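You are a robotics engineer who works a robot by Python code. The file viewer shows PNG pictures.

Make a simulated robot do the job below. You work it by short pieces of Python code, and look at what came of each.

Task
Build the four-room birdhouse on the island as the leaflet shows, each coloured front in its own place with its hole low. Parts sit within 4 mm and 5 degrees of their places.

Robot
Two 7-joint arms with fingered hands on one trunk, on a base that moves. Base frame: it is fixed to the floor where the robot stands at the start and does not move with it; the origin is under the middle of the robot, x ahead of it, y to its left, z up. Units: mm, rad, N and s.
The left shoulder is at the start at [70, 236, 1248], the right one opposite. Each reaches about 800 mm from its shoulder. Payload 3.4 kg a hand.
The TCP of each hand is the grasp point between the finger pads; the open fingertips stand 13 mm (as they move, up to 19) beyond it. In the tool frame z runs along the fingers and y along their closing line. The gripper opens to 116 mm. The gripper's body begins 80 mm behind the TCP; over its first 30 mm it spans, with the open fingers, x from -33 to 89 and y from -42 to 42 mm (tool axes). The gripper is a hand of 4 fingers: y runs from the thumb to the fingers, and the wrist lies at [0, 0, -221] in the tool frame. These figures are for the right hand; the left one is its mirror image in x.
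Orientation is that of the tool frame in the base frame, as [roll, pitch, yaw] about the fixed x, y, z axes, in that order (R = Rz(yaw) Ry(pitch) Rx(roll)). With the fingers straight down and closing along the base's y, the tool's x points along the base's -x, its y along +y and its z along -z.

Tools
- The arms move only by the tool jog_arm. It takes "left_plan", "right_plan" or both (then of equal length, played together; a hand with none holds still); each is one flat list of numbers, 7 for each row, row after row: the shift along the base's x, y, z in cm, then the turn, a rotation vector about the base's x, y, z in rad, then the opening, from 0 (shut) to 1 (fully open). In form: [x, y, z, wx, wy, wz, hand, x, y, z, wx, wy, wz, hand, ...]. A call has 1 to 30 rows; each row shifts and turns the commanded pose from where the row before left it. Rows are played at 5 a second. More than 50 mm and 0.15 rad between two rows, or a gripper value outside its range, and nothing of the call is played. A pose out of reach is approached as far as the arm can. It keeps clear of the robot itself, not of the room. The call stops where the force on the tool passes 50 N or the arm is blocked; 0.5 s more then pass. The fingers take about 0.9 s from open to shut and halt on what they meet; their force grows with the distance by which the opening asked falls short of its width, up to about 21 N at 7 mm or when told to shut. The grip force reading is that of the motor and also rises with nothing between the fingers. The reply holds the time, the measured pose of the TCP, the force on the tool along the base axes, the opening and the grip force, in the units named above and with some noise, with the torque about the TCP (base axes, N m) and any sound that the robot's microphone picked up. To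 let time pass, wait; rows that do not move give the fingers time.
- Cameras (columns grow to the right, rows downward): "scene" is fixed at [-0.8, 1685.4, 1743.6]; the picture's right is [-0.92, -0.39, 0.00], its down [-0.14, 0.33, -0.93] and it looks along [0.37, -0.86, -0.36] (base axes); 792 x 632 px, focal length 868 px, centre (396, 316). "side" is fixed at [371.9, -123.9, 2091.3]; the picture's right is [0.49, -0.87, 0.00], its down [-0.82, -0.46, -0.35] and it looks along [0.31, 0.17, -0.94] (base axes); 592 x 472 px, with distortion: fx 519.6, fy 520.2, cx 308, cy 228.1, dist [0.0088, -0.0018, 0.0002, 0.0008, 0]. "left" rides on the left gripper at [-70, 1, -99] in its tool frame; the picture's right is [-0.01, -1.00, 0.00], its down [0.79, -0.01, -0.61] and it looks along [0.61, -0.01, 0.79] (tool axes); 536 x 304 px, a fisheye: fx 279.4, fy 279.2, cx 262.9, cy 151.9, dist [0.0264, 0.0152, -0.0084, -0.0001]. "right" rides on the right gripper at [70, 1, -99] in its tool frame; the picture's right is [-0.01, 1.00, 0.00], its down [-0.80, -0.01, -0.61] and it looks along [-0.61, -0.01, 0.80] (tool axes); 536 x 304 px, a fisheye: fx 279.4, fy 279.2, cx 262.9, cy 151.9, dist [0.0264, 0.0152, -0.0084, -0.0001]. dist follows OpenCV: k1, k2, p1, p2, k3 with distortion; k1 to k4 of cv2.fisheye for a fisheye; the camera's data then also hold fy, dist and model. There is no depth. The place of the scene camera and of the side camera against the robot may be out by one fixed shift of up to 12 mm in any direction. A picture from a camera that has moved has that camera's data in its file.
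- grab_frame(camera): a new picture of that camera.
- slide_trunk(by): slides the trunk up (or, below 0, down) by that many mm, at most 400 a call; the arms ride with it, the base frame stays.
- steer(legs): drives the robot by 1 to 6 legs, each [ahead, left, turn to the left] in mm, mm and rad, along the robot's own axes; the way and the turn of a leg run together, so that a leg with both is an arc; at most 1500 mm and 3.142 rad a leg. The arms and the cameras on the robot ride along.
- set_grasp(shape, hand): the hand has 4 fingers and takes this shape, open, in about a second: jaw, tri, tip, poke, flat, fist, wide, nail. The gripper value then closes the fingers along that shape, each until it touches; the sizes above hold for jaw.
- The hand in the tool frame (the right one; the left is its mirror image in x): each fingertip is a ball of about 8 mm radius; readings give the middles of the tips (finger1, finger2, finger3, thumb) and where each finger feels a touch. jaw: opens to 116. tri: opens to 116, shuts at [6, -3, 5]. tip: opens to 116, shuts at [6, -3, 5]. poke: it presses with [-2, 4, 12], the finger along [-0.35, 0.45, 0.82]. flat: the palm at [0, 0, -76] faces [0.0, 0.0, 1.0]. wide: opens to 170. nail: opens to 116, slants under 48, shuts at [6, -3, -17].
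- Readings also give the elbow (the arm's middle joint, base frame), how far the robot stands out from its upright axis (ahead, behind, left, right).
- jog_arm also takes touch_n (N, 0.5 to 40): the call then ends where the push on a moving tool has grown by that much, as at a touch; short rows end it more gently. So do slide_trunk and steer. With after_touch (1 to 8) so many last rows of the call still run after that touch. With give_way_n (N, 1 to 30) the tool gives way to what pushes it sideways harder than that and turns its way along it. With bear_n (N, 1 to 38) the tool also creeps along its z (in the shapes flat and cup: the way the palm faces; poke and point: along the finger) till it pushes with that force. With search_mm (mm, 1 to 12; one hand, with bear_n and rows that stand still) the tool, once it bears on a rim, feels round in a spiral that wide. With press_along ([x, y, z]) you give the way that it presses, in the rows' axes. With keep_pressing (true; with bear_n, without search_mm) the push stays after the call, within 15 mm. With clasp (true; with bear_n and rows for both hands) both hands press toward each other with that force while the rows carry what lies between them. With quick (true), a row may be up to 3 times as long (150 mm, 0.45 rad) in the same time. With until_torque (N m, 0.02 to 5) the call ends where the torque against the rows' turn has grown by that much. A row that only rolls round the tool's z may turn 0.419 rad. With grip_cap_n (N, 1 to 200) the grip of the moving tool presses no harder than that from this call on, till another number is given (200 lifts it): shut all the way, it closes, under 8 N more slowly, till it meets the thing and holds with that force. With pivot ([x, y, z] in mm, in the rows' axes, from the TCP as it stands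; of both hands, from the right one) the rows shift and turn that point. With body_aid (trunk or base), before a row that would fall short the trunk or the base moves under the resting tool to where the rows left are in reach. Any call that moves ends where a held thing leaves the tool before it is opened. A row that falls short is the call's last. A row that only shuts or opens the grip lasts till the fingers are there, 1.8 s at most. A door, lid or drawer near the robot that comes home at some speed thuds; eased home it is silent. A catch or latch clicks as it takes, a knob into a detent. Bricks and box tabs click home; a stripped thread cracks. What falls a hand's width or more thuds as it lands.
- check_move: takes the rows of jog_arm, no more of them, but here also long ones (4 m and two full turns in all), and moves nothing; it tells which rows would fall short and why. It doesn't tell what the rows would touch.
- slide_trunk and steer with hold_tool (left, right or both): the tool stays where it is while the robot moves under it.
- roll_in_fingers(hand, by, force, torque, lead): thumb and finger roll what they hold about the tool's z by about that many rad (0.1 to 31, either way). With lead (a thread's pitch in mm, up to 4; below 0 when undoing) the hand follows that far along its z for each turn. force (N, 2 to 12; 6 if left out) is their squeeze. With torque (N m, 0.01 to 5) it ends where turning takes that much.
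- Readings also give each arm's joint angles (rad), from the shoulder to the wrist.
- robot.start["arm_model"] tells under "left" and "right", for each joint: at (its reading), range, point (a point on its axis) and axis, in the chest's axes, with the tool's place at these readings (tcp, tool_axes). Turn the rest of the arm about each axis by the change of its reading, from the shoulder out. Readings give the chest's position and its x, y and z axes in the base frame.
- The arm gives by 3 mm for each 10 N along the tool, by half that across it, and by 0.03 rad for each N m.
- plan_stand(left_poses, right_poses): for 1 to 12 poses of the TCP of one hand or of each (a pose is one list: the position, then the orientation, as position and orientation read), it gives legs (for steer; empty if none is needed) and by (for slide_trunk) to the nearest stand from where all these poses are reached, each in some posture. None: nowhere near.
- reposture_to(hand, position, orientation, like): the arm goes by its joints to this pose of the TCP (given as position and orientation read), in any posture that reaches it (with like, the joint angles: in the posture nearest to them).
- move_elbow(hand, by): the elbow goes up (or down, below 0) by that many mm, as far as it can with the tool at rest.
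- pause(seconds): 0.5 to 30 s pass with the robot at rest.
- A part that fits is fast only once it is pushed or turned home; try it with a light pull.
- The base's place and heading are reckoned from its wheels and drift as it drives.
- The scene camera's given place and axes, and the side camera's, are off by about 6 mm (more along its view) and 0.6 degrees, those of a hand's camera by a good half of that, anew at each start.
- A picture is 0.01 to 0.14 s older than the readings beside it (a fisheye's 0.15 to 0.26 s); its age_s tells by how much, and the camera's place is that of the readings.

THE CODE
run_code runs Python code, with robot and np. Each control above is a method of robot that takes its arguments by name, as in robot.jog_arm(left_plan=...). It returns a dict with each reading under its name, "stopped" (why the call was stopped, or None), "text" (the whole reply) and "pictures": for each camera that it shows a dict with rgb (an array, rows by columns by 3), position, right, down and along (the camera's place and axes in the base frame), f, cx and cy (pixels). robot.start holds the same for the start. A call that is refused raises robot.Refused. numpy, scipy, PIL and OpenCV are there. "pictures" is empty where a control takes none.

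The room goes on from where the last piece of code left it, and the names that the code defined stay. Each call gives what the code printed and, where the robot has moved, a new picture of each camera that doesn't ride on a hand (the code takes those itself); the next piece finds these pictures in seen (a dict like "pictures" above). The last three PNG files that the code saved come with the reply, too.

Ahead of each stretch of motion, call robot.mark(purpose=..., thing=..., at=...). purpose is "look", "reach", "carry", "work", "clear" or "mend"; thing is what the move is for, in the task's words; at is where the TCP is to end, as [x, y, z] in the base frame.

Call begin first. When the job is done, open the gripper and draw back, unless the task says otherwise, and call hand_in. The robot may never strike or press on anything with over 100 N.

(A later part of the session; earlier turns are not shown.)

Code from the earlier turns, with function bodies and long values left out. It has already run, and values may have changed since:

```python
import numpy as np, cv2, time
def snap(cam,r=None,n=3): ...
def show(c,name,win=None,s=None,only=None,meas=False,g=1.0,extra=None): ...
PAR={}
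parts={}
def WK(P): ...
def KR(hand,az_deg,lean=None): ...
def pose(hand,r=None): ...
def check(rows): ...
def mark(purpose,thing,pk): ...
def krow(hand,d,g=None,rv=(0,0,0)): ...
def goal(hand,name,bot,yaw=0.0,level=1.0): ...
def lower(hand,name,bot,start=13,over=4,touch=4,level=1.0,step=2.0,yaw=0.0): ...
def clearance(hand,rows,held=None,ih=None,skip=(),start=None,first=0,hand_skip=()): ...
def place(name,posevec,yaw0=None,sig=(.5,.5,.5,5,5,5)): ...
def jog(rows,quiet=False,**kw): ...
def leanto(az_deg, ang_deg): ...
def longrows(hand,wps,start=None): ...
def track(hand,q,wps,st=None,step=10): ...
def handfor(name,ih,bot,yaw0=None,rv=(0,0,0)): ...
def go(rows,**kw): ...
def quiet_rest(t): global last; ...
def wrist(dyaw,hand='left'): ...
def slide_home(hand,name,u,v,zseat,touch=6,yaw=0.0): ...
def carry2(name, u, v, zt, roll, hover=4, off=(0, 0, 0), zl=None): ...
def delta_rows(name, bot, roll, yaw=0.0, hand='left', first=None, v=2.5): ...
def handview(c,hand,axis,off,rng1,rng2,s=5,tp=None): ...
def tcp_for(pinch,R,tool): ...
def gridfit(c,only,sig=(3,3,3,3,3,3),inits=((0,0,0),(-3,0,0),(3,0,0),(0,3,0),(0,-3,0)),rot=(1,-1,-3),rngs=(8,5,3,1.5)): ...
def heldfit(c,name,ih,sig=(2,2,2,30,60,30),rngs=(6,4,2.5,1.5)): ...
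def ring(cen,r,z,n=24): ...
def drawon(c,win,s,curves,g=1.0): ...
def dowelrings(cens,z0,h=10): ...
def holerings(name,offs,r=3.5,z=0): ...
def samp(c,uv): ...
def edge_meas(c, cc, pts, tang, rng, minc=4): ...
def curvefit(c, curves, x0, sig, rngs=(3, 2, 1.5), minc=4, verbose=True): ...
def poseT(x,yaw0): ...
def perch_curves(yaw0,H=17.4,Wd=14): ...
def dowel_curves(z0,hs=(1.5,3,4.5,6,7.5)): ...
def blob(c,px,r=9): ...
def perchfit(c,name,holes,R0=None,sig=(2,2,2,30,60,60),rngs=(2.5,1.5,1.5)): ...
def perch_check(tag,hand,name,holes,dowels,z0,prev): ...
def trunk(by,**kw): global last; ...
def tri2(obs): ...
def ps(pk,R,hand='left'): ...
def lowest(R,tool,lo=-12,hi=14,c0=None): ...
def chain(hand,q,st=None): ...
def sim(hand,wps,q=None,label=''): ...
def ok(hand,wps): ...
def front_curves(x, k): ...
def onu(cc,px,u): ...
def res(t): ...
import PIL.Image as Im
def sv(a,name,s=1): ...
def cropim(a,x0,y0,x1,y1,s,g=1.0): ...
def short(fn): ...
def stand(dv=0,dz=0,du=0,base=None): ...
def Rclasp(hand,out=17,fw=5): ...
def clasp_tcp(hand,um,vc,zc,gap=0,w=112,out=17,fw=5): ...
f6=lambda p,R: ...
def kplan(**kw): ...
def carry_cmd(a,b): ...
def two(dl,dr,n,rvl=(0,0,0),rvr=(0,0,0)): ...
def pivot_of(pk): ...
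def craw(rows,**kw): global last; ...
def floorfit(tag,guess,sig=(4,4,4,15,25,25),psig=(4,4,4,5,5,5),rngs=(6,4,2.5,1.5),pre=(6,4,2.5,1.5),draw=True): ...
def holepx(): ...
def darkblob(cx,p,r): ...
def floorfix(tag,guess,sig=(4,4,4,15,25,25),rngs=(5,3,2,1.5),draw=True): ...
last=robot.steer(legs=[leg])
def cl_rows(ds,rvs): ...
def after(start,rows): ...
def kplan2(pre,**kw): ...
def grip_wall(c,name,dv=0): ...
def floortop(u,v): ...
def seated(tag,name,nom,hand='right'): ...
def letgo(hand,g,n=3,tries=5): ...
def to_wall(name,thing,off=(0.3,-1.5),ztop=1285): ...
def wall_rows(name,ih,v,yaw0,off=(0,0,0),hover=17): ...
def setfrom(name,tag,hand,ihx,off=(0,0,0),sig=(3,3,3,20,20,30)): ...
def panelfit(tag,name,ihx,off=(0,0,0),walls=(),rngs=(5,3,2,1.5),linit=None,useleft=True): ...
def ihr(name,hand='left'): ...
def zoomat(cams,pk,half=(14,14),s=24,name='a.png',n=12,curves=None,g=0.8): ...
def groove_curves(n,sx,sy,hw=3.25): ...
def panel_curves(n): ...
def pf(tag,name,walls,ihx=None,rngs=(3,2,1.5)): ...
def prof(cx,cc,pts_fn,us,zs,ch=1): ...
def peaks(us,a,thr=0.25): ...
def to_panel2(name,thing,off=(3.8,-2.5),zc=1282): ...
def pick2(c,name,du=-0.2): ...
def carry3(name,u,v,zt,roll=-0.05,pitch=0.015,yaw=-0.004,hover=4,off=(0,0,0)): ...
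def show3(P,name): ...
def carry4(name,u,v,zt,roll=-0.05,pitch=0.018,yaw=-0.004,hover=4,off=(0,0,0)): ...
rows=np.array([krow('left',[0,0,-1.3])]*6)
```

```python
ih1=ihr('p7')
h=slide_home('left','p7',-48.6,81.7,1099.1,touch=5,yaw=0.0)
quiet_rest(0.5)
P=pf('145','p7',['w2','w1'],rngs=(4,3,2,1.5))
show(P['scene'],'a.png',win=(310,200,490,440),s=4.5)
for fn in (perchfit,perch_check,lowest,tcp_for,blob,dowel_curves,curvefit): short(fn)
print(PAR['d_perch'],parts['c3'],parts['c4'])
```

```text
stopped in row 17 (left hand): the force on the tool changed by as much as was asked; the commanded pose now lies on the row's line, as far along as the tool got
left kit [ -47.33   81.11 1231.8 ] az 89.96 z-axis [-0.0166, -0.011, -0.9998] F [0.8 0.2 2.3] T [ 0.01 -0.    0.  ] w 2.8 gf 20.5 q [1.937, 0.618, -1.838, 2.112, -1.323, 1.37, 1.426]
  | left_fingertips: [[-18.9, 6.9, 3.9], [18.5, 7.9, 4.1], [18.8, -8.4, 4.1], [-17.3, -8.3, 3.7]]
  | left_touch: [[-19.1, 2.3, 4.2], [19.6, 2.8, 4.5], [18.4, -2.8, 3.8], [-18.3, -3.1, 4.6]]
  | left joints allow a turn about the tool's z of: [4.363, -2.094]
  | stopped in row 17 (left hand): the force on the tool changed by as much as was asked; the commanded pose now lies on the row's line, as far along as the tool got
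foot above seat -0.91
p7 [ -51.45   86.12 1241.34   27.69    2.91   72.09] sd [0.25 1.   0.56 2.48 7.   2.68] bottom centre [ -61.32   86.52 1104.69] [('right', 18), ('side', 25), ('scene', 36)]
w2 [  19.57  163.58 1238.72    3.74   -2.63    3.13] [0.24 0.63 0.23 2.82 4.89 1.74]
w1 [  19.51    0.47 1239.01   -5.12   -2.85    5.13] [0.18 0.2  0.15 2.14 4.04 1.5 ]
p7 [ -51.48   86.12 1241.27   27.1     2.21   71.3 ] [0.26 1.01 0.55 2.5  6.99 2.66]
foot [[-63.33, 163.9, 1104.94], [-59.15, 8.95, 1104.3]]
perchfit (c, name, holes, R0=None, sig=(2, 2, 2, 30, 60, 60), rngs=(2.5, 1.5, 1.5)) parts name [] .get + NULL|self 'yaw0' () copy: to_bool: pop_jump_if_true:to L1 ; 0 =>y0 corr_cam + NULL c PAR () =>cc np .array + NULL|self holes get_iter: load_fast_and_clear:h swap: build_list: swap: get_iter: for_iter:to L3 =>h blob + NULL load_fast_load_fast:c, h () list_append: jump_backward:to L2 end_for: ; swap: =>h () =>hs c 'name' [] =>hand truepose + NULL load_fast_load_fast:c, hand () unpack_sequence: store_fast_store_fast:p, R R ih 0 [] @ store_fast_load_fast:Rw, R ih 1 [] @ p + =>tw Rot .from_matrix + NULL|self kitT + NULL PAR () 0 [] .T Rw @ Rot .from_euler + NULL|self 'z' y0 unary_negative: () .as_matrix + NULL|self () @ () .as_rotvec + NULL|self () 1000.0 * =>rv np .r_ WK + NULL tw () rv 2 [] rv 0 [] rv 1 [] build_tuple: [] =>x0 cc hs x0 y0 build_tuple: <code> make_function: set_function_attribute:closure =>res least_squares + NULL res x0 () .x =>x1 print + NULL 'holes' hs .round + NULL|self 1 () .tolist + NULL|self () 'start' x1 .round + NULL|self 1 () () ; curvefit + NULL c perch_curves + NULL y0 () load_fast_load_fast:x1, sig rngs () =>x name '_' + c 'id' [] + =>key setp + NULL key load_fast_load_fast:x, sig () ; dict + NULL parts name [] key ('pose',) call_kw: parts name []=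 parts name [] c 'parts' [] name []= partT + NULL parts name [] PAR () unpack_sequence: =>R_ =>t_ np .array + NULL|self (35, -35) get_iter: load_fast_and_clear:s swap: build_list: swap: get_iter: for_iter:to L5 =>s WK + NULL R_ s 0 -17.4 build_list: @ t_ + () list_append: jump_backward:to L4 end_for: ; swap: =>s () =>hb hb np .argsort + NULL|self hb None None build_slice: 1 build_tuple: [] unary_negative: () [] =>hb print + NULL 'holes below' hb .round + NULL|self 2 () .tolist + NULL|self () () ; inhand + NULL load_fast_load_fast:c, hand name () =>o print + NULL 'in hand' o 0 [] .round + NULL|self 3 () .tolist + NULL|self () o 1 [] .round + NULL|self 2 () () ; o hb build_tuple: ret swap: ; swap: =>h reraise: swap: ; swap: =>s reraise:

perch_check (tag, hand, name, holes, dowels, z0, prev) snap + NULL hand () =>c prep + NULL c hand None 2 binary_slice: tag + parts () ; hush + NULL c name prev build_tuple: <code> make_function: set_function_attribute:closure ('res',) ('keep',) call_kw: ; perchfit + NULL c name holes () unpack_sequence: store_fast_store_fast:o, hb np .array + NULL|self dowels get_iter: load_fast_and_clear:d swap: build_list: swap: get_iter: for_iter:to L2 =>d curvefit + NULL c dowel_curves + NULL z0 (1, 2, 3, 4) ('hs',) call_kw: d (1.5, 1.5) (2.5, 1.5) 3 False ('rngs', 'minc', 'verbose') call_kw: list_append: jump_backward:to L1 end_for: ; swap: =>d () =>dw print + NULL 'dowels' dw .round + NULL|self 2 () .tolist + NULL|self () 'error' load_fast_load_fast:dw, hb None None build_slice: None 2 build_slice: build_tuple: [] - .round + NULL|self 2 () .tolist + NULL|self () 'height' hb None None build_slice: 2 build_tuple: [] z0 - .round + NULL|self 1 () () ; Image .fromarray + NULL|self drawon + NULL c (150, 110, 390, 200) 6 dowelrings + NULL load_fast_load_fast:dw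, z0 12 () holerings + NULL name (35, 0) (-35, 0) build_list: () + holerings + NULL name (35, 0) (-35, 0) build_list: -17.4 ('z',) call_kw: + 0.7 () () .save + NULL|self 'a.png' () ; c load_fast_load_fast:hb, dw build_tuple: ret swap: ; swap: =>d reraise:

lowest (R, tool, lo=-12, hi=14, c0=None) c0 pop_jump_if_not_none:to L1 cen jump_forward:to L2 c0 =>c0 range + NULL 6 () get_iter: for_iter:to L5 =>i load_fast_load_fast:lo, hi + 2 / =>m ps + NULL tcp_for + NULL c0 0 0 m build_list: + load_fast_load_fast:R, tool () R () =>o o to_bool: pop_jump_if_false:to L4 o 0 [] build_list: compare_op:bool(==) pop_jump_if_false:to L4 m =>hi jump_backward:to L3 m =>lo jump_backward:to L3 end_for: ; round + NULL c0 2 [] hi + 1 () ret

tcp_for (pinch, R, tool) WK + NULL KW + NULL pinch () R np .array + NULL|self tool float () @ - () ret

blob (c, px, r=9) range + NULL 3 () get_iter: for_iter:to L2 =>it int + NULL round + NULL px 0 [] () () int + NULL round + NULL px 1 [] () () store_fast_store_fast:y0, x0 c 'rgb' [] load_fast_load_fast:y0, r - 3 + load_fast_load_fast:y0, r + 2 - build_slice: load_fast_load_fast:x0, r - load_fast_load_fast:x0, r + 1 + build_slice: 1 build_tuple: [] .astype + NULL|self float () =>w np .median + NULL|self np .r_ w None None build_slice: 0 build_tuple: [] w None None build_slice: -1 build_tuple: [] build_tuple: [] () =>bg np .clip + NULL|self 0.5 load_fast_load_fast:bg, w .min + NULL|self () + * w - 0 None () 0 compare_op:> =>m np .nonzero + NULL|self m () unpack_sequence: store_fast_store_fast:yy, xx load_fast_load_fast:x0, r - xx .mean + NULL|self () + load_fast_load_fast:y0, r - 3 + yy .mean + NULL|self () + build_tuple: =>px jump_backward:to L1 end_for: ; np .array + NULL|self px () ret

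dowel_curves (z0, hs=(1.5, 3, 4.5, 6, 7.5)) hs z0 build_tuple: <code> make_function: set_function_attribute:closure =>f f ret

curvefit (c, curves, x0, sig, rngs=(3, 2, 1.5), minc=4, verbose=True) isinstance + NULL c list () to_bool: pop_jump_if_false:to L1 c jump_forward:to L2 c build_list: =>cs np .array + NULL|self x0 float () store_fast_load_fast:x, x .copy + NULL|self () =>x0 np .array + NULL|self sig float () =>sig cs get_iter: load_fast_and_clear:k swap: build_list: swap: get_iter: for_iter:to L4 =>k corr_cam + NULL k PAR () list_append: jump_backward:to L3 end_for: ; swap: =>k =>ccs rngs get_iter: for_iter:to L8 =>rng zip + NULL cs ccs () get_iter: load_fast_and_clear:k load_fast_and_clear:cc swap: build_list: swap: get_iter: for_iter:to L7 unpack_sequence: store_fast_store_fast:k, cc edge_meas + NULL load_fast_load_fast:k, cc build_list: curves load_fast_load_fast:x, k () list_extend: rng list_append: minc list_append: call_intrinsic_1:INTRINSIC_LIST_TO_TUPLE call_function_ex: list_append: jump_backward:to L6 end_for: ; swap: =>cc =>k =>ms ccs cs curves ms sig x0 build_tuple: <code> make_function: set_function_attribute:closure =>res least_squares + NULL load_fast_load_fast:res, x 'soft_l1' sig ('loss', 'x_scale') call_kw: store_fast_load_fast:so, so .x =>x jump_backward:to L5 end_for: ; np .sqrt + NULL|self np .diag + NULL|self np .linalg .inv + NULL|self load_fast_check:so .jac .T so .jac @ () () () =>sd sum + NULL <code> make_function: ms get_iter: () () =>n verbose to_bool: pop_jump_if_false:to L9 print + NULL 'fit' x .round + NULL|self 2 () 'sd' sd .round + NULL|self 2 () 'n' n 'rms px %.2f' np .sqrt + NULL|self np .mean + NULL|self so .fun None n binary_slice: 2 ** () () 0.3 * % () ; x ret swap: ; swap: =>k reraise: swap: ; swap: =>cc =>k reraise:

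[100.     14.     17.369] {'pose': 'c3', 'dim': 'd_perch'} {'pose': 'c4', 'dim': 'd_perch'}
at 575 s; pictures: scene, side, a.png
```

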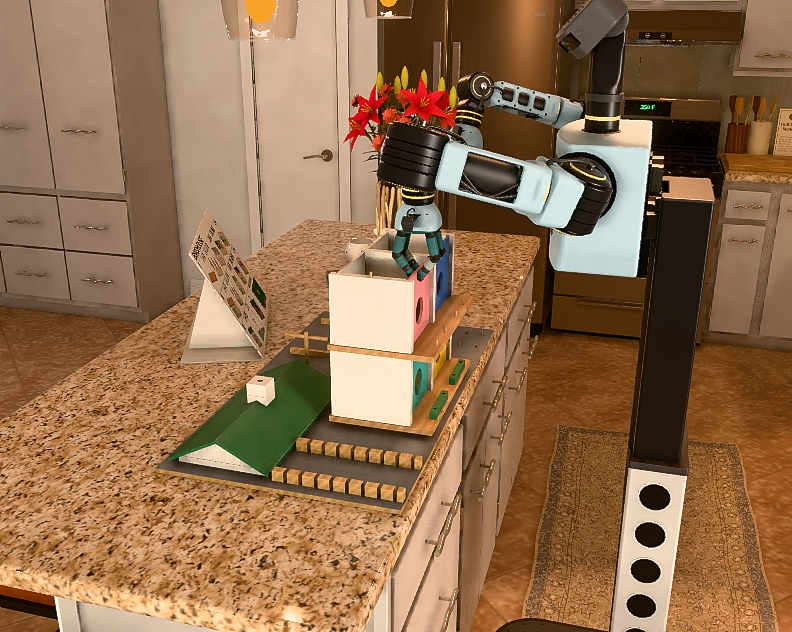

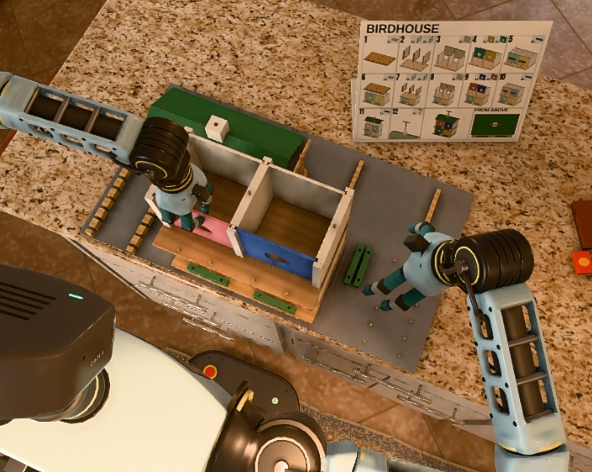

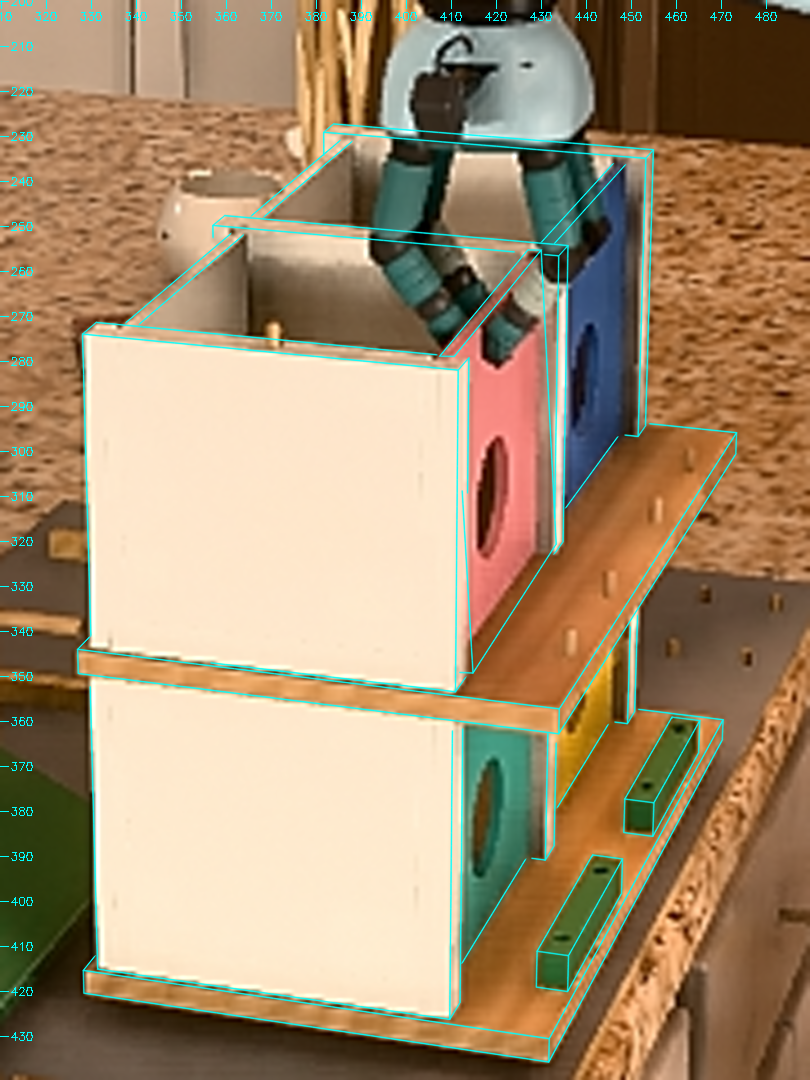

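```python
place('p7',[-48.7,81.6,1236.2,0,0,0])
for n in ('w2','w1'): place(n,PAR[parts[n]['pose']].copy())
TOOL=np.array([-19,0,4.6])
for nm in ('c4','c3'):
    a=PAR[parts[nm]['pose']]
    Rg=KR('right',-90); tg=tcp_for([a[0],a[1],a[2]-5],Rg,TOOL); print(nm,tg.round(1))
    for v in (81.5,-81.5):
        for ln in (0,):
            Rp=KR('right',-179.9,leanto(0,ln)); tp_=tcp_for([-95.6,v,1099.3+12.4],Rp,TOOL)
            wps=[(tg+[0,-40,220],Rg),(tg,Rg),(tg+[0,-20,150],Rg),([-70,-290,1150],KR('right',-125)),(tp_+[-10,-60,40],KR('right',-170)),(tp_,Rp)]
            print(v,ln,ok('right',wps))
            if nm=='c4': sim('right',wps)
```

```text
c4 [  63.  -252.8  944.4]
81.5 0 right hand would fall short: row 6 (row 6: the arm would meet the robot's body; short by 46.0 mm and 0.105 rad; the last pose is in reach with the trunk moved by -400.0 m
 [63.0, -293.0, 1164.0] q [1.52, 1.09, -1.63, 1.77, -1.62, 1.47, 0.69] err 0.0 elbow [-188.0, -463.0, 1417.0] wrist [63.0, -293.0, 1386.0]
 [63.0, -253.0, 944.0] q [1.14, 0.76, -1.79, 1.39, -1.82, 1.02, 0.73] err 0.0 elbow [-145.0, -402.0, 1331.0] wrist [63.0, -253.0, 1166.0]
 [63.0, -273.0, 1094.0] q [1.4, 1.01, -1.69, 1.72, -1.71, 1.32, 0.74] err 0.0 elbow [-173.0, -450.0, 1395.0] wrist [63.0, -273.0, 1316.0]
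 [-70, -290, 1150] q [1.46, 1.47, -1.66, 2.33, -1.72, 1.43, 1.49] err 0.0 elbow [-283.0, -503.0, 1418.0] wrist [-70.0, -290.0, 1371.0]
 [-125.0, 21.0, 1156.0] q [0.86, 0.22, -1.22, 2.1, -2.13, 1.99, 3.0] err 5.1 elbow [-127.0, -266.0, 1257.0] wrist [-118.0, 16.0, 1374.0]
 [-115.0, 81.0, 1116.0] q [0.68, -0.01, -1.19, 1.83, -2.44, 1.99, 3.0] err 5.7 elbow [-161.0, -203.0, 1221.0] wrist [-110.0, 76.0, 1333.0]
-81.5 0 every row is in reach
 [63.0, -293.0, 1164.0] q [1.52, 1.09, -1.63, 1.77, -1.62, 1.47, 0.69] err 0.0 elbow [-188.0, -463.0, 1417.0] wrist [63.0, -293.0, 1386.0]
 [63.0, -253.0, 944.0] q [1.14, 0.76, -1.79, 1.39, -1.82, 1.02, 0.73] err 0.0 elbow [-145.0, -402.0, 1331.0] wrist [63.0, -253.0, 1166.0]
 [63.0, -273.0, 1094.0] q [1.4, 1.01, -1.69, 1.72, -1.71, 1.32, 0.74] err 0.0 elbow [-173.0, -450.0, 1395.0] wrist [63.0, -273.0, 1316.0]
 [-70, -290, 1150] q [1.46, 1.47, -1.66, 2.33, -1.72, 1.43, 1.49] err 0.0 elbow [-283.0, -503.0, 1418.0] wrist [-70.0, -290.0, 1371.0]
 [-125.0, -142.0, 1156.0] q [1.42, 0.97, -1.64, 2.49, -1.78, 1.52, 2.93] err 0.0 elbow [-164.0, -443.0, 1399.0] wrist [-125.0, -142.0, 1378.0]
 [-115.0, -82.0, 1116.0] q [0.69, 0.6, -1.12, 2.31, -2.2, 1.92, 3.0] err 0.1 elbow [-178.0, -366.0, 1249.0] wrist [-115.0, -82.0, 1338.0]
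c3 [  61.  -231.1  944.4]
81.5 0 right hand would fall short: row 6 (row 6: the arm would meet the robot's body; short by 46.0 mm and 0.105 rad; the last pose is in reach with the trunk moved by -400.0 m
-81.5 0 every row is in reach
at 575 s; pictures: scene, side
```

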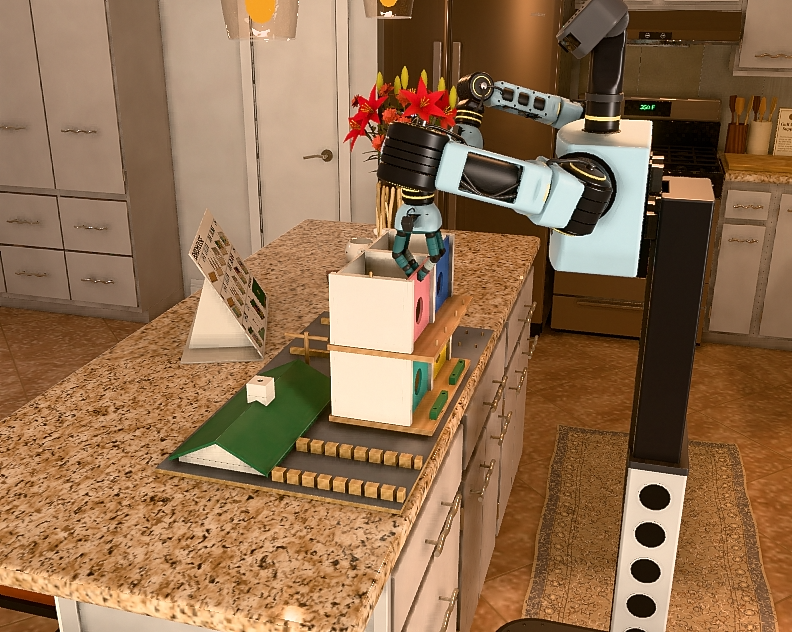

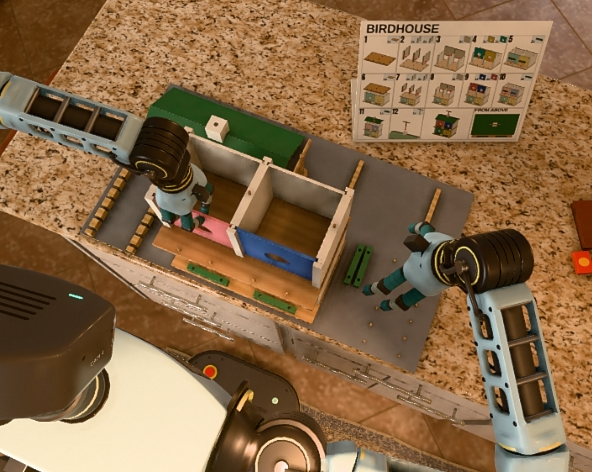

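```python
for f in (letgo,krow,go,kplan,kplan2,KR,leanto,tcp_for,ok,sim,stand,ps,clearance,trunk,quiet_rest,mark,pose,handfor,goal,lower):
    print('---',f.__name__)
    try: short(f)
    except Exception as e: print(e)
```

```text
hand, wps) check + NULL longrows + NULL load_fast_load_fast:hand, wps () () .split + NULL|self '\n' () 0 [] None 170 binary_slice: ret

--- sim
sim (hand, wps, q=None, label='') q pop_jump_if_not_none:to L1 np .array + NULL|self last hand '_joint angles' + [] () jump_forward:to L2 q =>q wps get_iter: for_iter:to L4 =>w track + NULL load_fast_load_fast:hand, q w build_list: () unpack_sequence: store_fast_store_fast:q, e chain + NULL load_fast_load_fast:hand, q () =>ch print + NULL label np .round + NULL|self w 0 [] () .tolist + NULL|self () 'q' q .round + NULL|self 2 () .tolist + NULL|self () 'err' e 'elbow' ch 3 [] .round + NULL|self 0 () .tolist + NULL|self () 'wrist' ch 5 [] .round + NULL|self 0 () .tolist + NULL|self () () ; jump_backward:to L3 end_for: ; q ret

--- stand
stand (dv=0, dz=0, du=0, base=None) base copy: to_bool: pop_jump_if_true:to L1 ; last =>b b 'chest axes' [] list + NULL np .array + NULL|self b 'chest position' [] () kitT + NULL PAR () 0 [] np .array + NULL|self load_fast_load_fast:du, dv dz build_list: () @ + () ('chest axes', 'chest position') build_const_key_map: =>st st ret

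--- ps
ps (pk, R, hand='left') Rot .from_matrix + NULL|self R () .as_euler + NULL|self 'xyz' () =>o nop: robot .plan_stand () build_map: hand '_poses' + list + NULL map + NULL float np .r_ KW + NULL pk () o build_tuple: [] () () build_list: build_map: dict_merge: call_function_ex: =>out isinstance + NULL out dict () to_bool: pop_jump_if_false:to L1 out .get + NULL|self 'legs' () out .get + NULL|self 'by' () build_tuple: ret out ret push_exc_info: Exception check_exc_match: pop_jump_if_false:to L2 =>e 'refused ' str + NULL e () + swap: pop_except: None =>e delete_fast:e ret None =>e delete_fast:e reraise: reraise: copy: pop_except: reraise:

--- clearance
clearance (hand, rows, held=None, ih=None, skip=(), start=None, first=0, hand_skip=()) start copy: to_bool: pop_jump_if_true:to L1 ; pose + NULL hand () unpack_sequence: store_fast_store_fast:p, R build_map: =>res held pop_jump_if_not_none:to L2 None jump_forward:to L3 boxpts + NULL PAR parts held [] 'dim' [] [] 17 () ih 0 [] .T @ ih 1 [] + =>pts enumerate + NULL rows () get_iter: for_iter:to L15 unpack_sequence: store_fast_store_fast:i, row range + NULL 3 () get_iter: for_iter:to L14 =>k load_fast_load_fast:p, row None 3 binary_slice: 10 * 3 / + =>p Rot .from_rotvec + NULL|self row 3 6 binary_slice: 3 / () .as_matrix + NULL|self () R @ =>R load_fast_load_fast:i, first compare_op:bool(<) pop_jump_if_false:to L6 jump_backward:to L5 handspheres + NULL load_fast_load_fast:hand, row 6 [] 116 * () store_fast_load_fast:S, S None None build_slice: None 3 build_slice: build_tuple: [] R .T @ p + =>Sw parts .items + NULL|self () get_iter: for_iter:to L13 unpack_sequence: =>n =>q n held compare_op:bool(==) pop_jump_if_true:to L8 n skip contains_op: pop_jump_if_false:to L9 jump_backward:to L7 n hand_skip contains_op: pop_jump_if_false:to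 L10 boxdist + NULL Sw q () S None None build_slice: 3 build_tuple: [] - .min + NULL|self () =>d d res .get + NULL|self 'hand-' n + (99,) () 0 [] compare_op:bool(<) pop_jump_if_false:to L10 round + NULL d 1 () i build_tuple: res 'hand-' n + []= pts pop_jump_if_not_none:to L11 jump_backward:to L7 boxdist + NULL load_fast_load_fast:pts, R .T @ p + q () .min + NULL|self () =>d d res .get + NULL|self 'held-' n + (99,) () 0 [] compare_op:bool(<) pop_jump_if_true:to L12 jump_backward:to L7 round + NULL d 1 () i build_tuple: res 'held-' n + []= jump_backward:to L7 end_for: ; jump_backward:to L5 end_for: ; jump_backward:to L4 end_for: ; sorted + NULL res .items + NULL|self () get_iter: load_fast_and_clear:k load_fast_and_clear:v swap: build_list: swap: get_iter: for_iter:to L18 unpack_sequence: =>k =>v v 0 [] 25 compare_op:bool(<) pop_jump_if_true:to L17 jump_backward:to L16 k float + NULL v 0 [] () v 1 [] build_tuple: list_append: jump_backward:to L16 end_for: ; swap: =>v =>k <code> make_function: ('key',) call_kw: ret swap: ; swap: =>v =>k reraise:

--- trunk
trunk (by, **kw) CMD get_iter: load_fast_and_clear:h swap: build_map: swap: get_iter: for_iter:to L2 store_fast_load_fast:h, h pose + NULL h () 0 [] .copy + NULL|self () map_add: jump_backward:to L1 end_for: ; =>z0 =>h robot .slide_trunk () 'by' by build_map: kw dict_merge: call_function_ex: =>Glast print + NULL 'trunk' last 'stopped' [] last 'chest position' [] 'heard' last 'text' [] contains_op: pop_jump_if_false:to L3 last 'text' [] .split + NULL|self '\n' () -1 [] jump_forward:to L4 '' () ; CMD get_iter: for_iter:to L8 =>h last 'stopped' [] pop_jump_if_not_none:to L6 CMD h [] 0 [] 0 0 by build_list: + CMD h [] 1 [] build_tuple: jump_forward:to L7 pose + NULL h () CMD h []= jump_backward:to L5 end_for: ; return_const:None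 swap: ; swap: =>h reraise:

--- quiet_rest
quiet_rest (t) robot .pause + NULL|self t ('seconds',) call_kw: =>Glast return_const:None

--- mark
mark (purpose, thing, pk) robot .mark + NULL|self load_fast_load_fast:purpose, thing KW + NULL pk () get_iter: load_fast_and_clear:x swap: build_list: swap: get_iter: for_iter:to L2 =>x round + NULL float + NULL x () 1 () list_append: jump_backward:to L1 end_for: ; swap: =>x ('purpose', 'thing', 'at') call_kw: ; return_const:None swap: ; swap: =>x reraise:

--- pose
pose (hand, r=None) r copy: to_bool: pop_jump_if_true:to L1 ; last =>r np .array + NULL|self load_fast_load_fast:r, hand '_position' + [] float () eul + NULL load_fast_load_fast:r, hand '_orientation' + [] () build_tuple: ret

--- handfor
handfor (name, ih, bot, yaw0=None, rv=(0, 0, 0)) kitT + NULL PAR () 0 [] Rot .from_rotvec + NULL|self rv () .as_matrix + NULL|self () @ Rot .from_euler + NULL|self 'z' yaw0 pop_jump_if_not_none:to L1 parts name [] .get + NULL|self 'yaw0' 0 () jump_forward:to L2 yaw0 () .as_matrix + NULL|self () @ =>Rw KW + NULL bot () Rw None None build_slice: 2 build_tuple: [] PAR parts name [] 'dim' [] [] 2 [] * + =>tw load_fast_load_fast:Rw, ih 0 [] .T @ store_fast_load_fast:R, tw load_fast_load_fast:R, ih 1 [] @ - R build_tuple: ret

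--- goal
goal (hand, name, bot, yaw=0.0, level=1.0) parts name [] =>p partT + NULL p PAR () unpack_sequence: store_fast_store_fast:R, t PAR p 'dim' [] [] store_fast_load_fast:d, R 0 0 d 2 [] unary_negative: build_list: @ t + =>b kitT + NULL PAR () 0 [] Rot .from_euler + NULL|self 'z' p .get + NULL|self 'yaw0' 0 () yaw + () .as_matrix + NULL|self () @ =>Rt Rot .from_matrix + NULL|self load_fast_load_fast:Rt, R .T @ () .as_rotvec + NULL|self () store_fast_load_fast:rv, rv None 2 copy: copy: copy: binary_slice: level *= swap: swap: swap: store_slice: Rot .from_rotvec + NULL|self rv () .as_matrix + NULL|self () =>dR pose + NULL hand () unpack_sequence: store_fast_store_fast:ph, Rh KW + NULL bot () load_fast_load_fast:dR, ph b - @ + load_fast_load_fast:dR, Rh @ build_tuple: ret

--- lower
lower (hand, name, bot, start=13, over=4, touch=4, level=1.0, step=2.0, yaw=0.0) parts name [] =>p partT + NULL p PAR () unpack_sequence: store_fast_store_fast:R, t WK + NULL R 0 0 PAR p 'dim' [] [] 2 [] unary_negative: build_list: @ t + () 2 [] =>zb0 WK + NULL pose + NULL hand () 0 [] () 2 [] =>z0 goal + NULL load_fast_load_fast:hand, name np .array + NULL|self bot () 0 0 start build_list: + load_fast_load_fast:level, yaw ('level', 'yaw') call_kw: unpack_sequence: store_fast_store_fast:pg, Rg mkplan + NULL () 'v' 2.5 build_map: load_fast_load_fast:hand, pg Rg build_tuple: build_list: build_map: dict_merge: call_function_ex: hand [] =>rows int + NULL np .ceil + NULL|self load_fast_load_fast:start, over + step / () () =>n np .vstack + NULL|self rows krow + NULL hand 0 0 load_fast_load_fast:start, over + unary_negative: n / build_list: () build_list: n * build_list: () =>rows jog + NULL hand rows build_map: touch ('touch_n',) call_kw: =>r zb0 WK + NULL pose + NULL hand () 0 [] () 2 [] + z0 - bot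 2 [] - =>h print + NULL 'foot above seat' round + NULL h 2 () 'hand vs aim' WK + NULL pose + NULL hand () 0 [] () WK + NULL pg () - None 2 binary_slice: .round + NULL|self 2 () () ; h ret
at 575 s; pictures: none, as the robot has not moved
```

```python
quiet_rest(0.5)
cs={k:snap(k) for k in ('scene','side','right','left')}
print(cs['scene'].keys())
Im.fromarray(cs['side']['rgb'].astype('uint8')).resize((1184,944),Im.LANCZOS).save('a.png')
Im.fromarray(cs['right']['rgb'].astype('uint8')).resize((1340,760),Im.LANCZOS).save('b.png')
Im.fromarray(cs['scene']['rgb'].astype('uint8')).resize((1188,948),Im.LANCZOS).save('c.png')
for h in ('left','right'):
    print(h, WK(pose(h)[0]).round(1), np.round(last[h+'_joint angles'],2))
print(last['text'])
```

```text
dict_keys(['position', 'right', 'down', 'along', 'f', 'cx', 'cy', 'age_s', 'rgb', 'flt', 'name', 'st'])
left [ -47.6   81.4 1231.9] [ 1.94  0.62 -1.84  2.11 -1.32  1.37  1.42]
right [ -29.8 -290.8 1319.1] [ 1.72  1.58 -1.39  2.13 -1.15  1.55  0.88]
clock: 575.6
left_position: [585.2, 212.8, 1231.9]
left_orientation: [3.126, -0.011, -1.455]
left_force: [0.2, -0.2, 2.0]
left_mean force: [-0.09, -0.39, 1.06]
left_wrist_torque: [0.05, -0.02, 0.04]
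left_gripper_width: 2.5
left_grip_force: 21.1
left_shape: jaw
left_fingertips: [[-18.9, 6.9, 3.9], [18.5, 7.9, 4.1], [18.8, -8.4, 4.1], [-17.3, -8.3, 3.7]]
left_touch: [[-20.2, 2.9, 3.6], [18.7, 2.4, 3.9], [18.8, -3.0, 4.1], [-18.2, -3.3, 3.6]]
left_joint angles: [1.937, 0.62, -1.84, 2.114, -1.323, 1.37, 1.424]
left_elbow: [480.2, 499.6, 1506.1]
right_position: [646.1, -154.9, 1319.1]
right_orientation: [-3.126, 0.387, -1.712]
right_force: [0.5, 0.2, -0.5]
right_mean force: [0.0, -0.26, -0.33]
right_wrist_torque: [-0.01, 0.04, -0.01]
right_gripper_width: 108.8
right_grip_force: 0.1
right_shape: jaw
right_fingertips: [[19.7, 62.3, 5.3], [-18.9, 62.3, 5.2], [-19.5, -61.8, 5.0], [18.9, -62.1, 4.5]]
right_joint angles: [1.721, 1.576, -1.391, 2.135, -1.15, 1.546, 0.876]
right_elbow: [386.6, -405.8, 1437.8]
trunk travel left (down, up): [-935.0, 5.0]
robot x, y, heading: [233.1, 93.5, 0.118]
stands out: [457.0, 263.0, 437.0, 574.0]
chest position: [234.9, 91.6, 1427.8]
chest axes: [[0.9929, 0.1187, -0.002], [-0.1187, 0.9929, 0.0011], [0.0021, -0.0008, 1.0]]
at 576 s; pictures: scene, side, a.png, b.png, c.png
```

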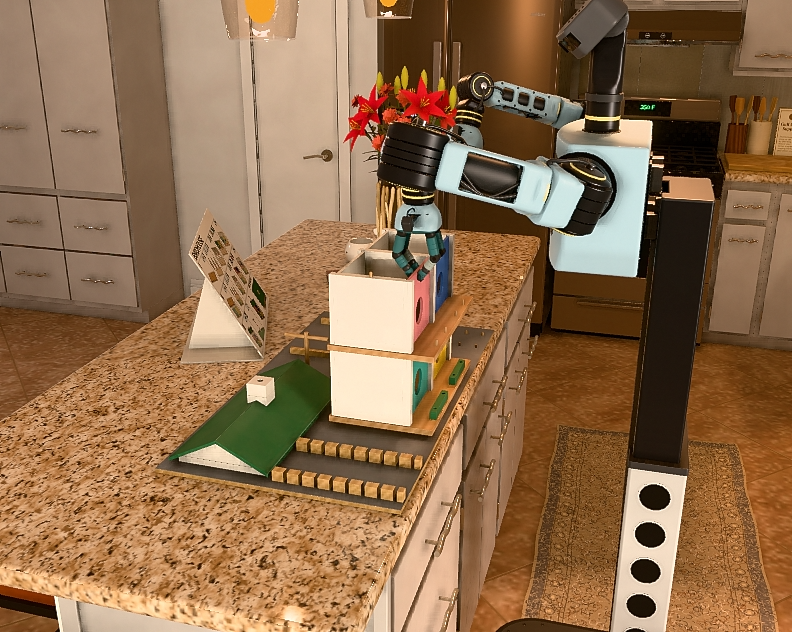

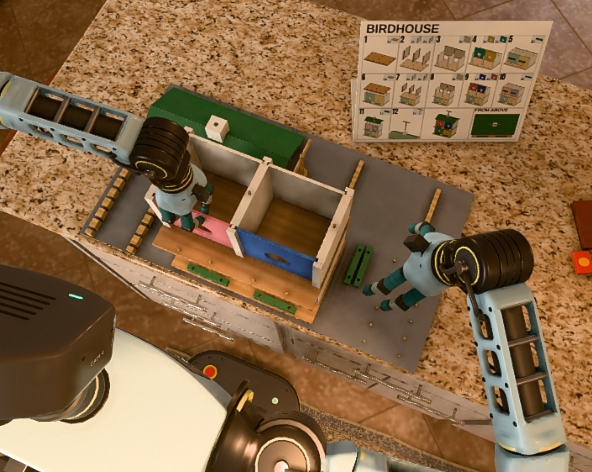

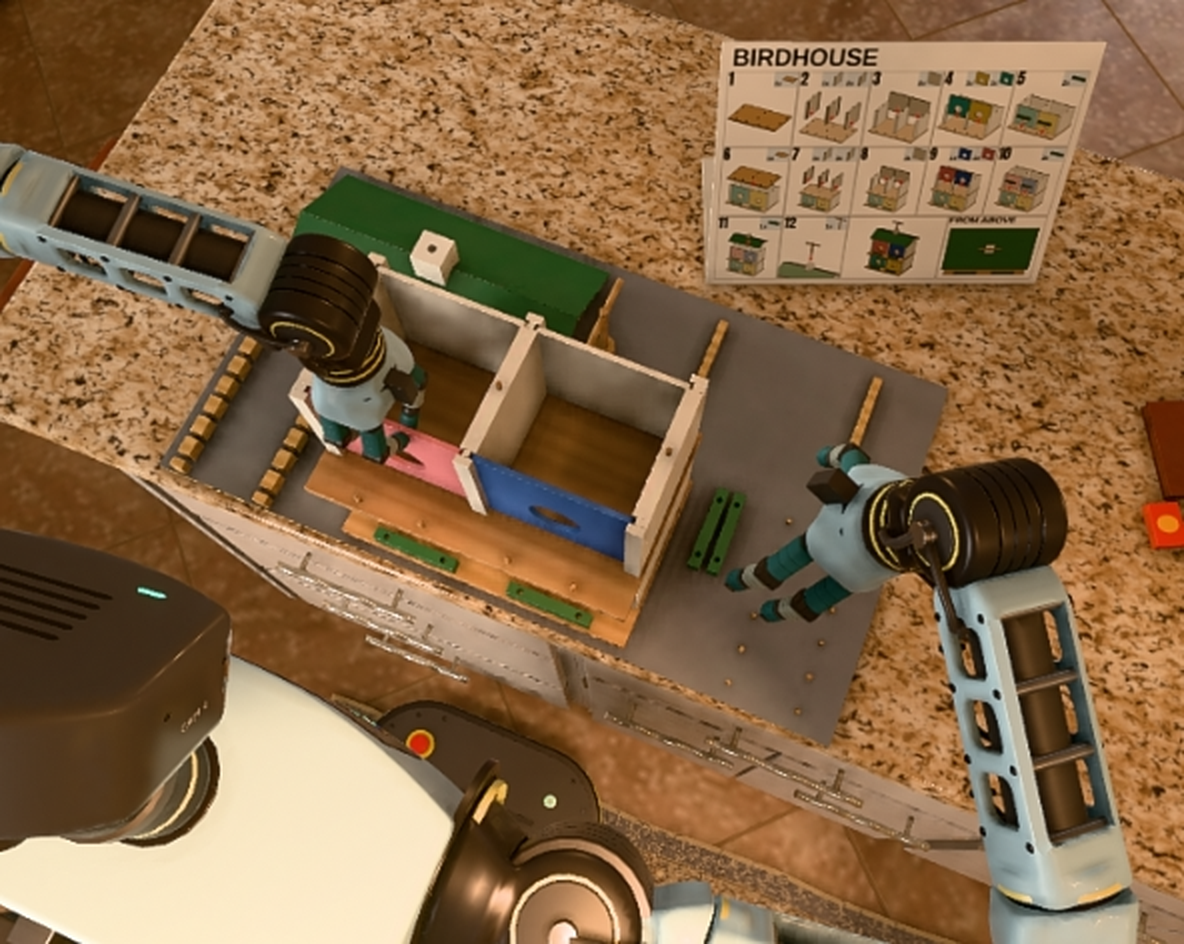

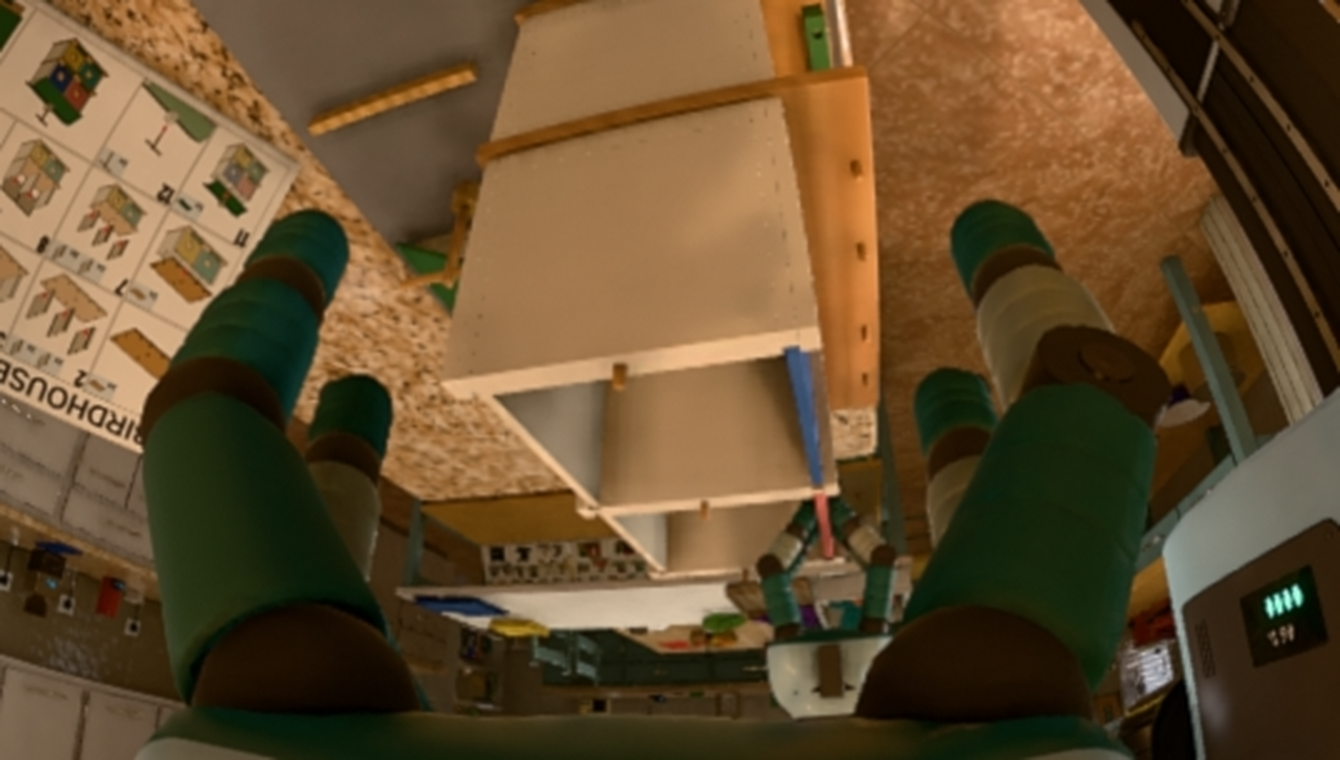

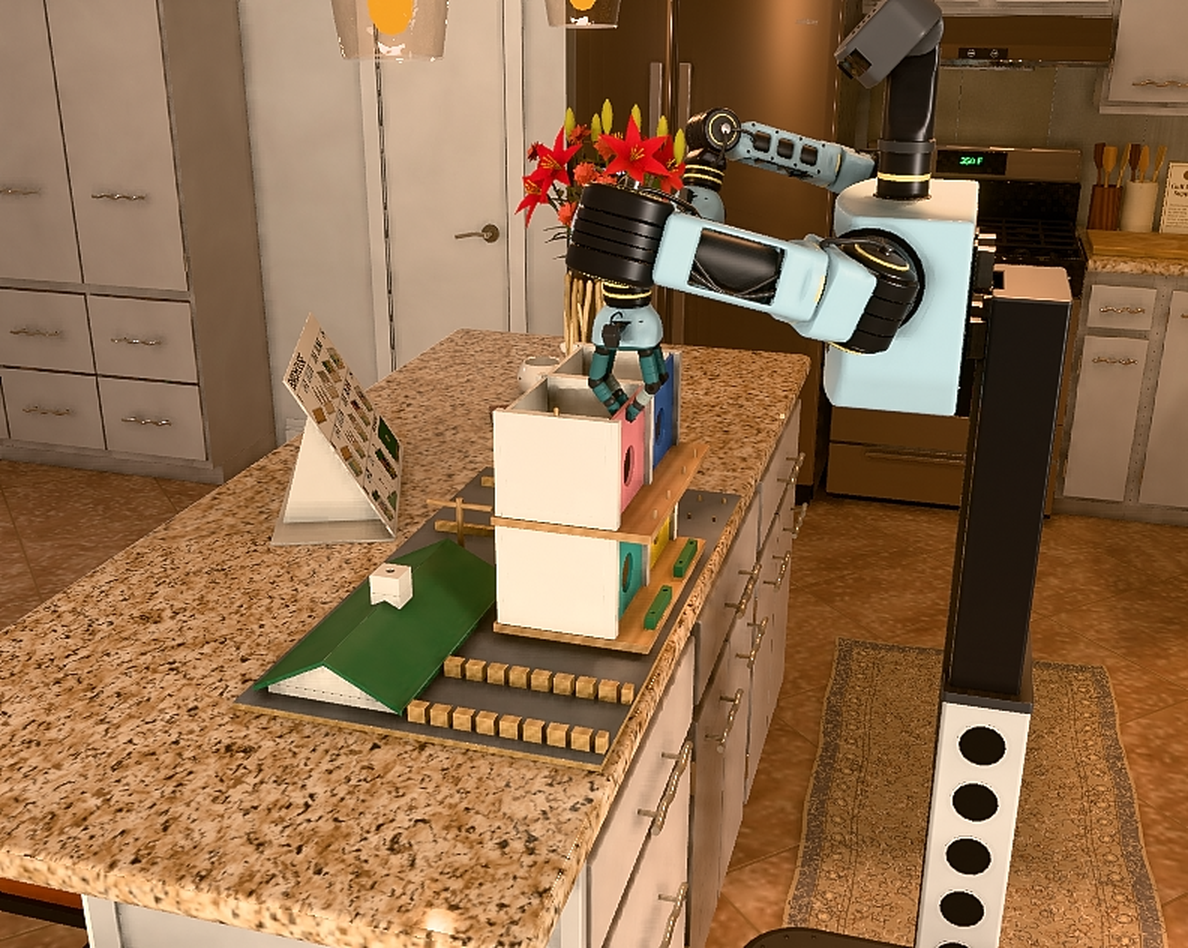

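```python
am=robot.start['arm_model']
for h in ('left','right'):
    print(h)
    for k,v in am[h].items():
        print('  ',k,v)
for f in (KR,leanto,tcp_for,track,chain,longrows,check):
    print('---',f.__name__); short(f)
```

```text
left
   at [0.8032, 1.97065, -0.37734, 2.49826, -1.03655, 1.61391, -0.8608]
   range [[-1.15192, 2.96706], [-0.40143, 2.56563], [-2.56563, 2.56563], [0.03491, 2.51327], [-2.86234, 2.86234], [-2.00713, 2.00713], [-3.00197, 3.00197]]
   point [[68.8, 169.2, 0.1], [68.8, 236.1, 0.1], [45.8, 311.7, 22.3], [17.6, 492.2, 86.4], [106.8, 448.1, 105.4], [263.2, 313.7, 114.5], [263.3, 313.7, 59.5]]
   axis [[0.0, -1.0, 0.0], [0.6937, 0.0, 0.7203], [0.2804, -0.9211, -0.27], [0.3613, 0.3619, -0.8594], [-0.7578, 0.651, -0.0444], [0.6516, 0.7586, 0.0008], [-0.0015, 0.0002, 1.0]]
   slides [False, False, False, False, False, False, False]
   tcp [263.5, 313.7, -106.9]
   tool_axes [[-1.0, -0.0004, -0.0015], [-0.0004, 1.0, -0.0002], [0.0015, -0.0002, -1.0]]
right
   at [0.40631, 1.9258, 0.03281, 2.24781, -1.02625, 1.70065, 2.21674]
   range [[-1.15192, 2.96706], [-0.40143, 2.56563], [-2.56563, 2.56563], [0.03491, 2.51327], [-2.86234, 2.86234], [-2.00713, 2.00713], [-3.00197, 3.00197]]
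   point [[68.8, -169.1, 0.2], [68.8, -236.0, 0.2], [57.5, -313.0, 26.4], [57.1, -492.2, 99.6], [147.2, -455.0, 127.1], [310.7, -331.9, 154.0], [310.8, -331.9, 99.0]]
   axis [[0.0, -1.0, 0.0], [-0.9182, 0.0, -0.396], [-0.1376, -0.9377, 0.3192], [-0.4013, 0.3474, 0.8475], [0.7921, 0.5963, 0.1307], [-0.6013, 0.799, -0.001], [0.0016, -0.0001, -1.0]]
   slides [False, False, False, False, False, False, False]
   tcp [311.1, -331.9, -67.4]
   tool_axes [[-1.0, 0.0008, -0.0016], [0.0008, 1.0, -0.0001], [0.0016, -0.0001, -1.0]]
--- KR
KR (hand, az_deg, lean=None) kitT + NULL PAR () 0 [] toolR + NULL hand np .radians + NULL|self az_deg () lean () @ ret

--- leanto
leanto (az_deg, ang_deg) np .radians + NULL|self az_deg () =>a np .radians + NULL|self ang_deg () np .array + NULL|self np .sin + NULL|self a () np .cos + NULL|self a () unary_negative: 0 build_list: () * ret

--- tcp_for
tcp_for (pinch, R, tool) WK + NULL KW + NULL pinch () R np .array + NULL|self tool float () @ - () ret

--- track
track (hand, q, wps, st=None, step=10) np .array + NULL|self q float () =>q np .array + NULL|self AM hand [] 'range' [] () =>rg fk + NULL load_fast_load_fast:hand, q () unpack_sequence: store_fast_store_fast:p, R 0 =>worst wps get_iter: for_iter:to L10 unpack_sequence: store_fast_store_fast:pk, Rn tochest + NULL KW + NULL pk () load_fast_load_fast:Rn, st () unpack_sequence: store_fast_store_fast:P, Rc fk + NULL load_fast_load_fast:hand, q () unpack_sequence: store_fast_store_fast:p0, R0 Rot .from_matrix + NULL|self load_fast_load_fast:Rc, R0 .T @ () .as_rotvec + NULL|self () =>rv int + NULL max + NULL np .linalg .norm + NULL|self load_fast_load_fast:P, p0 - () step / np .linalg .norm + NULL|self rv () 0.05 / () () 1 + =>n range + NULL 1 n 1 + () get_iter: for_iter:to L9 =>k load_fast_load_fast:p0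, P p0 - k * n / + =>Pt Rot .from_rotvec + NULL|self rv k * n / () .as_matrix + NULL|self () R0 @ =>Rt range + NULL 2 () get_iter: for_iter:to L8 =>it jac + NULL load_fast_load_fast:hand, q () unpack_sequence: store_fast_store_fast:p, R =>Jm np .r_ Pt p - 200 Rot .from_matrix + NULL|self Rt R .T @ () .as_rotvec + NULL|self () * build_tuple: [] =>e np .ones + NULL|self 7 bool () =>fr range + NULL 3 () get_iter: for_iter:to L6 =>_ Jm fr * =>Jf Jf .T np .linalg .solve + NULL|self Jf Jf .T @ 4 np .eye + NULL|self 6 () * + e () @ =>dq q dq + rg None None build_slice: 0 build_tuple: [] compare_op:< q dq + rg None None build_slice: 1 build_tuple: [] compare_op:> | fr & =>bad bad .any + NULL|self () to_bool: pop_jump_if_true:to L5 ; jump_forward:to L7 fr bad unary_invert: &= =>fr jump_backward:to L4 end_for: ; np .clip + NULL|self q load_fast_check:dq + rg None None build_slice: 0 build_tuple: [] rg None None build_slice: 1 build_tuple: [] () =>q jump_backward:to L3 end_for: ; max + NULL worst np .linalg .norm + NULL|self fk + NULL load_fast_load_fast:hand, q () 0 [] Pt - () () =>worst jump_backward:to L2 end_for: ; jump_backward:to L1 end_for: ; q round + NULL worst 1 () build_tuple: ret

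--- chain
chain (hand, q, st=None) st copy: to_bool: pop_jump_if_true:to L1 ; last =>st AM hand [] =>m np .eye + NULL|self 3 () =>R np .zeros + NULL|self 3 () =>t build_list: =>out range + NULL 7 () get_iter: for_iter:to L3 =>i np .array + NULL|self m 'point' [] i [] float () store_fast_load_fast:p, out .append + NULL|self load_fast_load_fast:R, p @ t + () ; Rot .from_rotvec + NULL|self np .array + NULL|self m 'axis' [] i [] () load_fast_load_fast:q, i [] m 'at' [] i [] - * () .as_matrix + NULL|self () store_fast_load_fast:Ri, t load_fast_load_fast:R, p load_fast_load_fast:Ri, p @ - @ + store_fast_load_fast:t, R Ri @ =>R jump_backward:to L2 end_for: ; np .array + NULL|self st 'chest axes' [] () .T =>Rc np .array + NULL|self out get_iter: load_fast_and_clear:p swap: build_list: swap: get_iter: for_iter:to L5 =>p WK + NULL load_fast_load_fast:Rc, p @ np .array + NULL|self st 'chest position' [] () + () list_append: jump_backward:to L4 end_for: ; swap: =>p () ret swap: ; swap: =>p reraise:

--- longrows
longrows (hand, wps, start=None) start copy: to_bool: pop_jump_if_true:to L1 ; CMD hand [] unpack_sequence: store_fast_store_fast:p, R build_list: =>rows wps get_iter: for_iter:to L3 unpack_sequence: store_fast_store_fast:pk, Rn KW + NULL pk () store_fast_load_fast:P, rows .append + NULL|self np .r_ load_fast_load_fast:P, p - 10 / Rot .from_matrix + NULL|self load_fast_load_fast:Rn, R .T @ () .as_rotvec + NULL|self () OPEN hand [] build_tuple: [] () ; load_fast_load_fast:P, Rn store_fast_store_fast:R, p jump_backward:to L2 end_for: ; hand np .array + NULL|self rows () build_map: ret

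--- check
check (rows) robot .check_move () build_map: rows .items + NULL|self () get_iter: load_fast_and_clear:h load_fast_and_clear:R_ load_fast_and_clear:x swap: build_map: swap: get_iter: for_iter:to L4 unpack_sequence: store_fast_store_fast:h, R_ h '_plan' + np .array + NULL|self R_ () .ravel + NULL|self () get_iter: load_fast_and_clear:x swap: build_list: swap: get_iter: for_iter:to L3 =>x round + NULL float + NULL x () 5 () list_append: jump_backward:to L2 end_for: ; swap: =>x map_add: jump_backward:to L1 end_for: ; swap: =>x =>R_ =>h dict_merge: call_function_ex: store_fast_load_fast:r, r 'text' [] ret swap: ; swap: =>x reraise: swap: ; swap: =>x =>R_ =>h reraise:
at 576 s; pictures: none, as the robot has not moved
```

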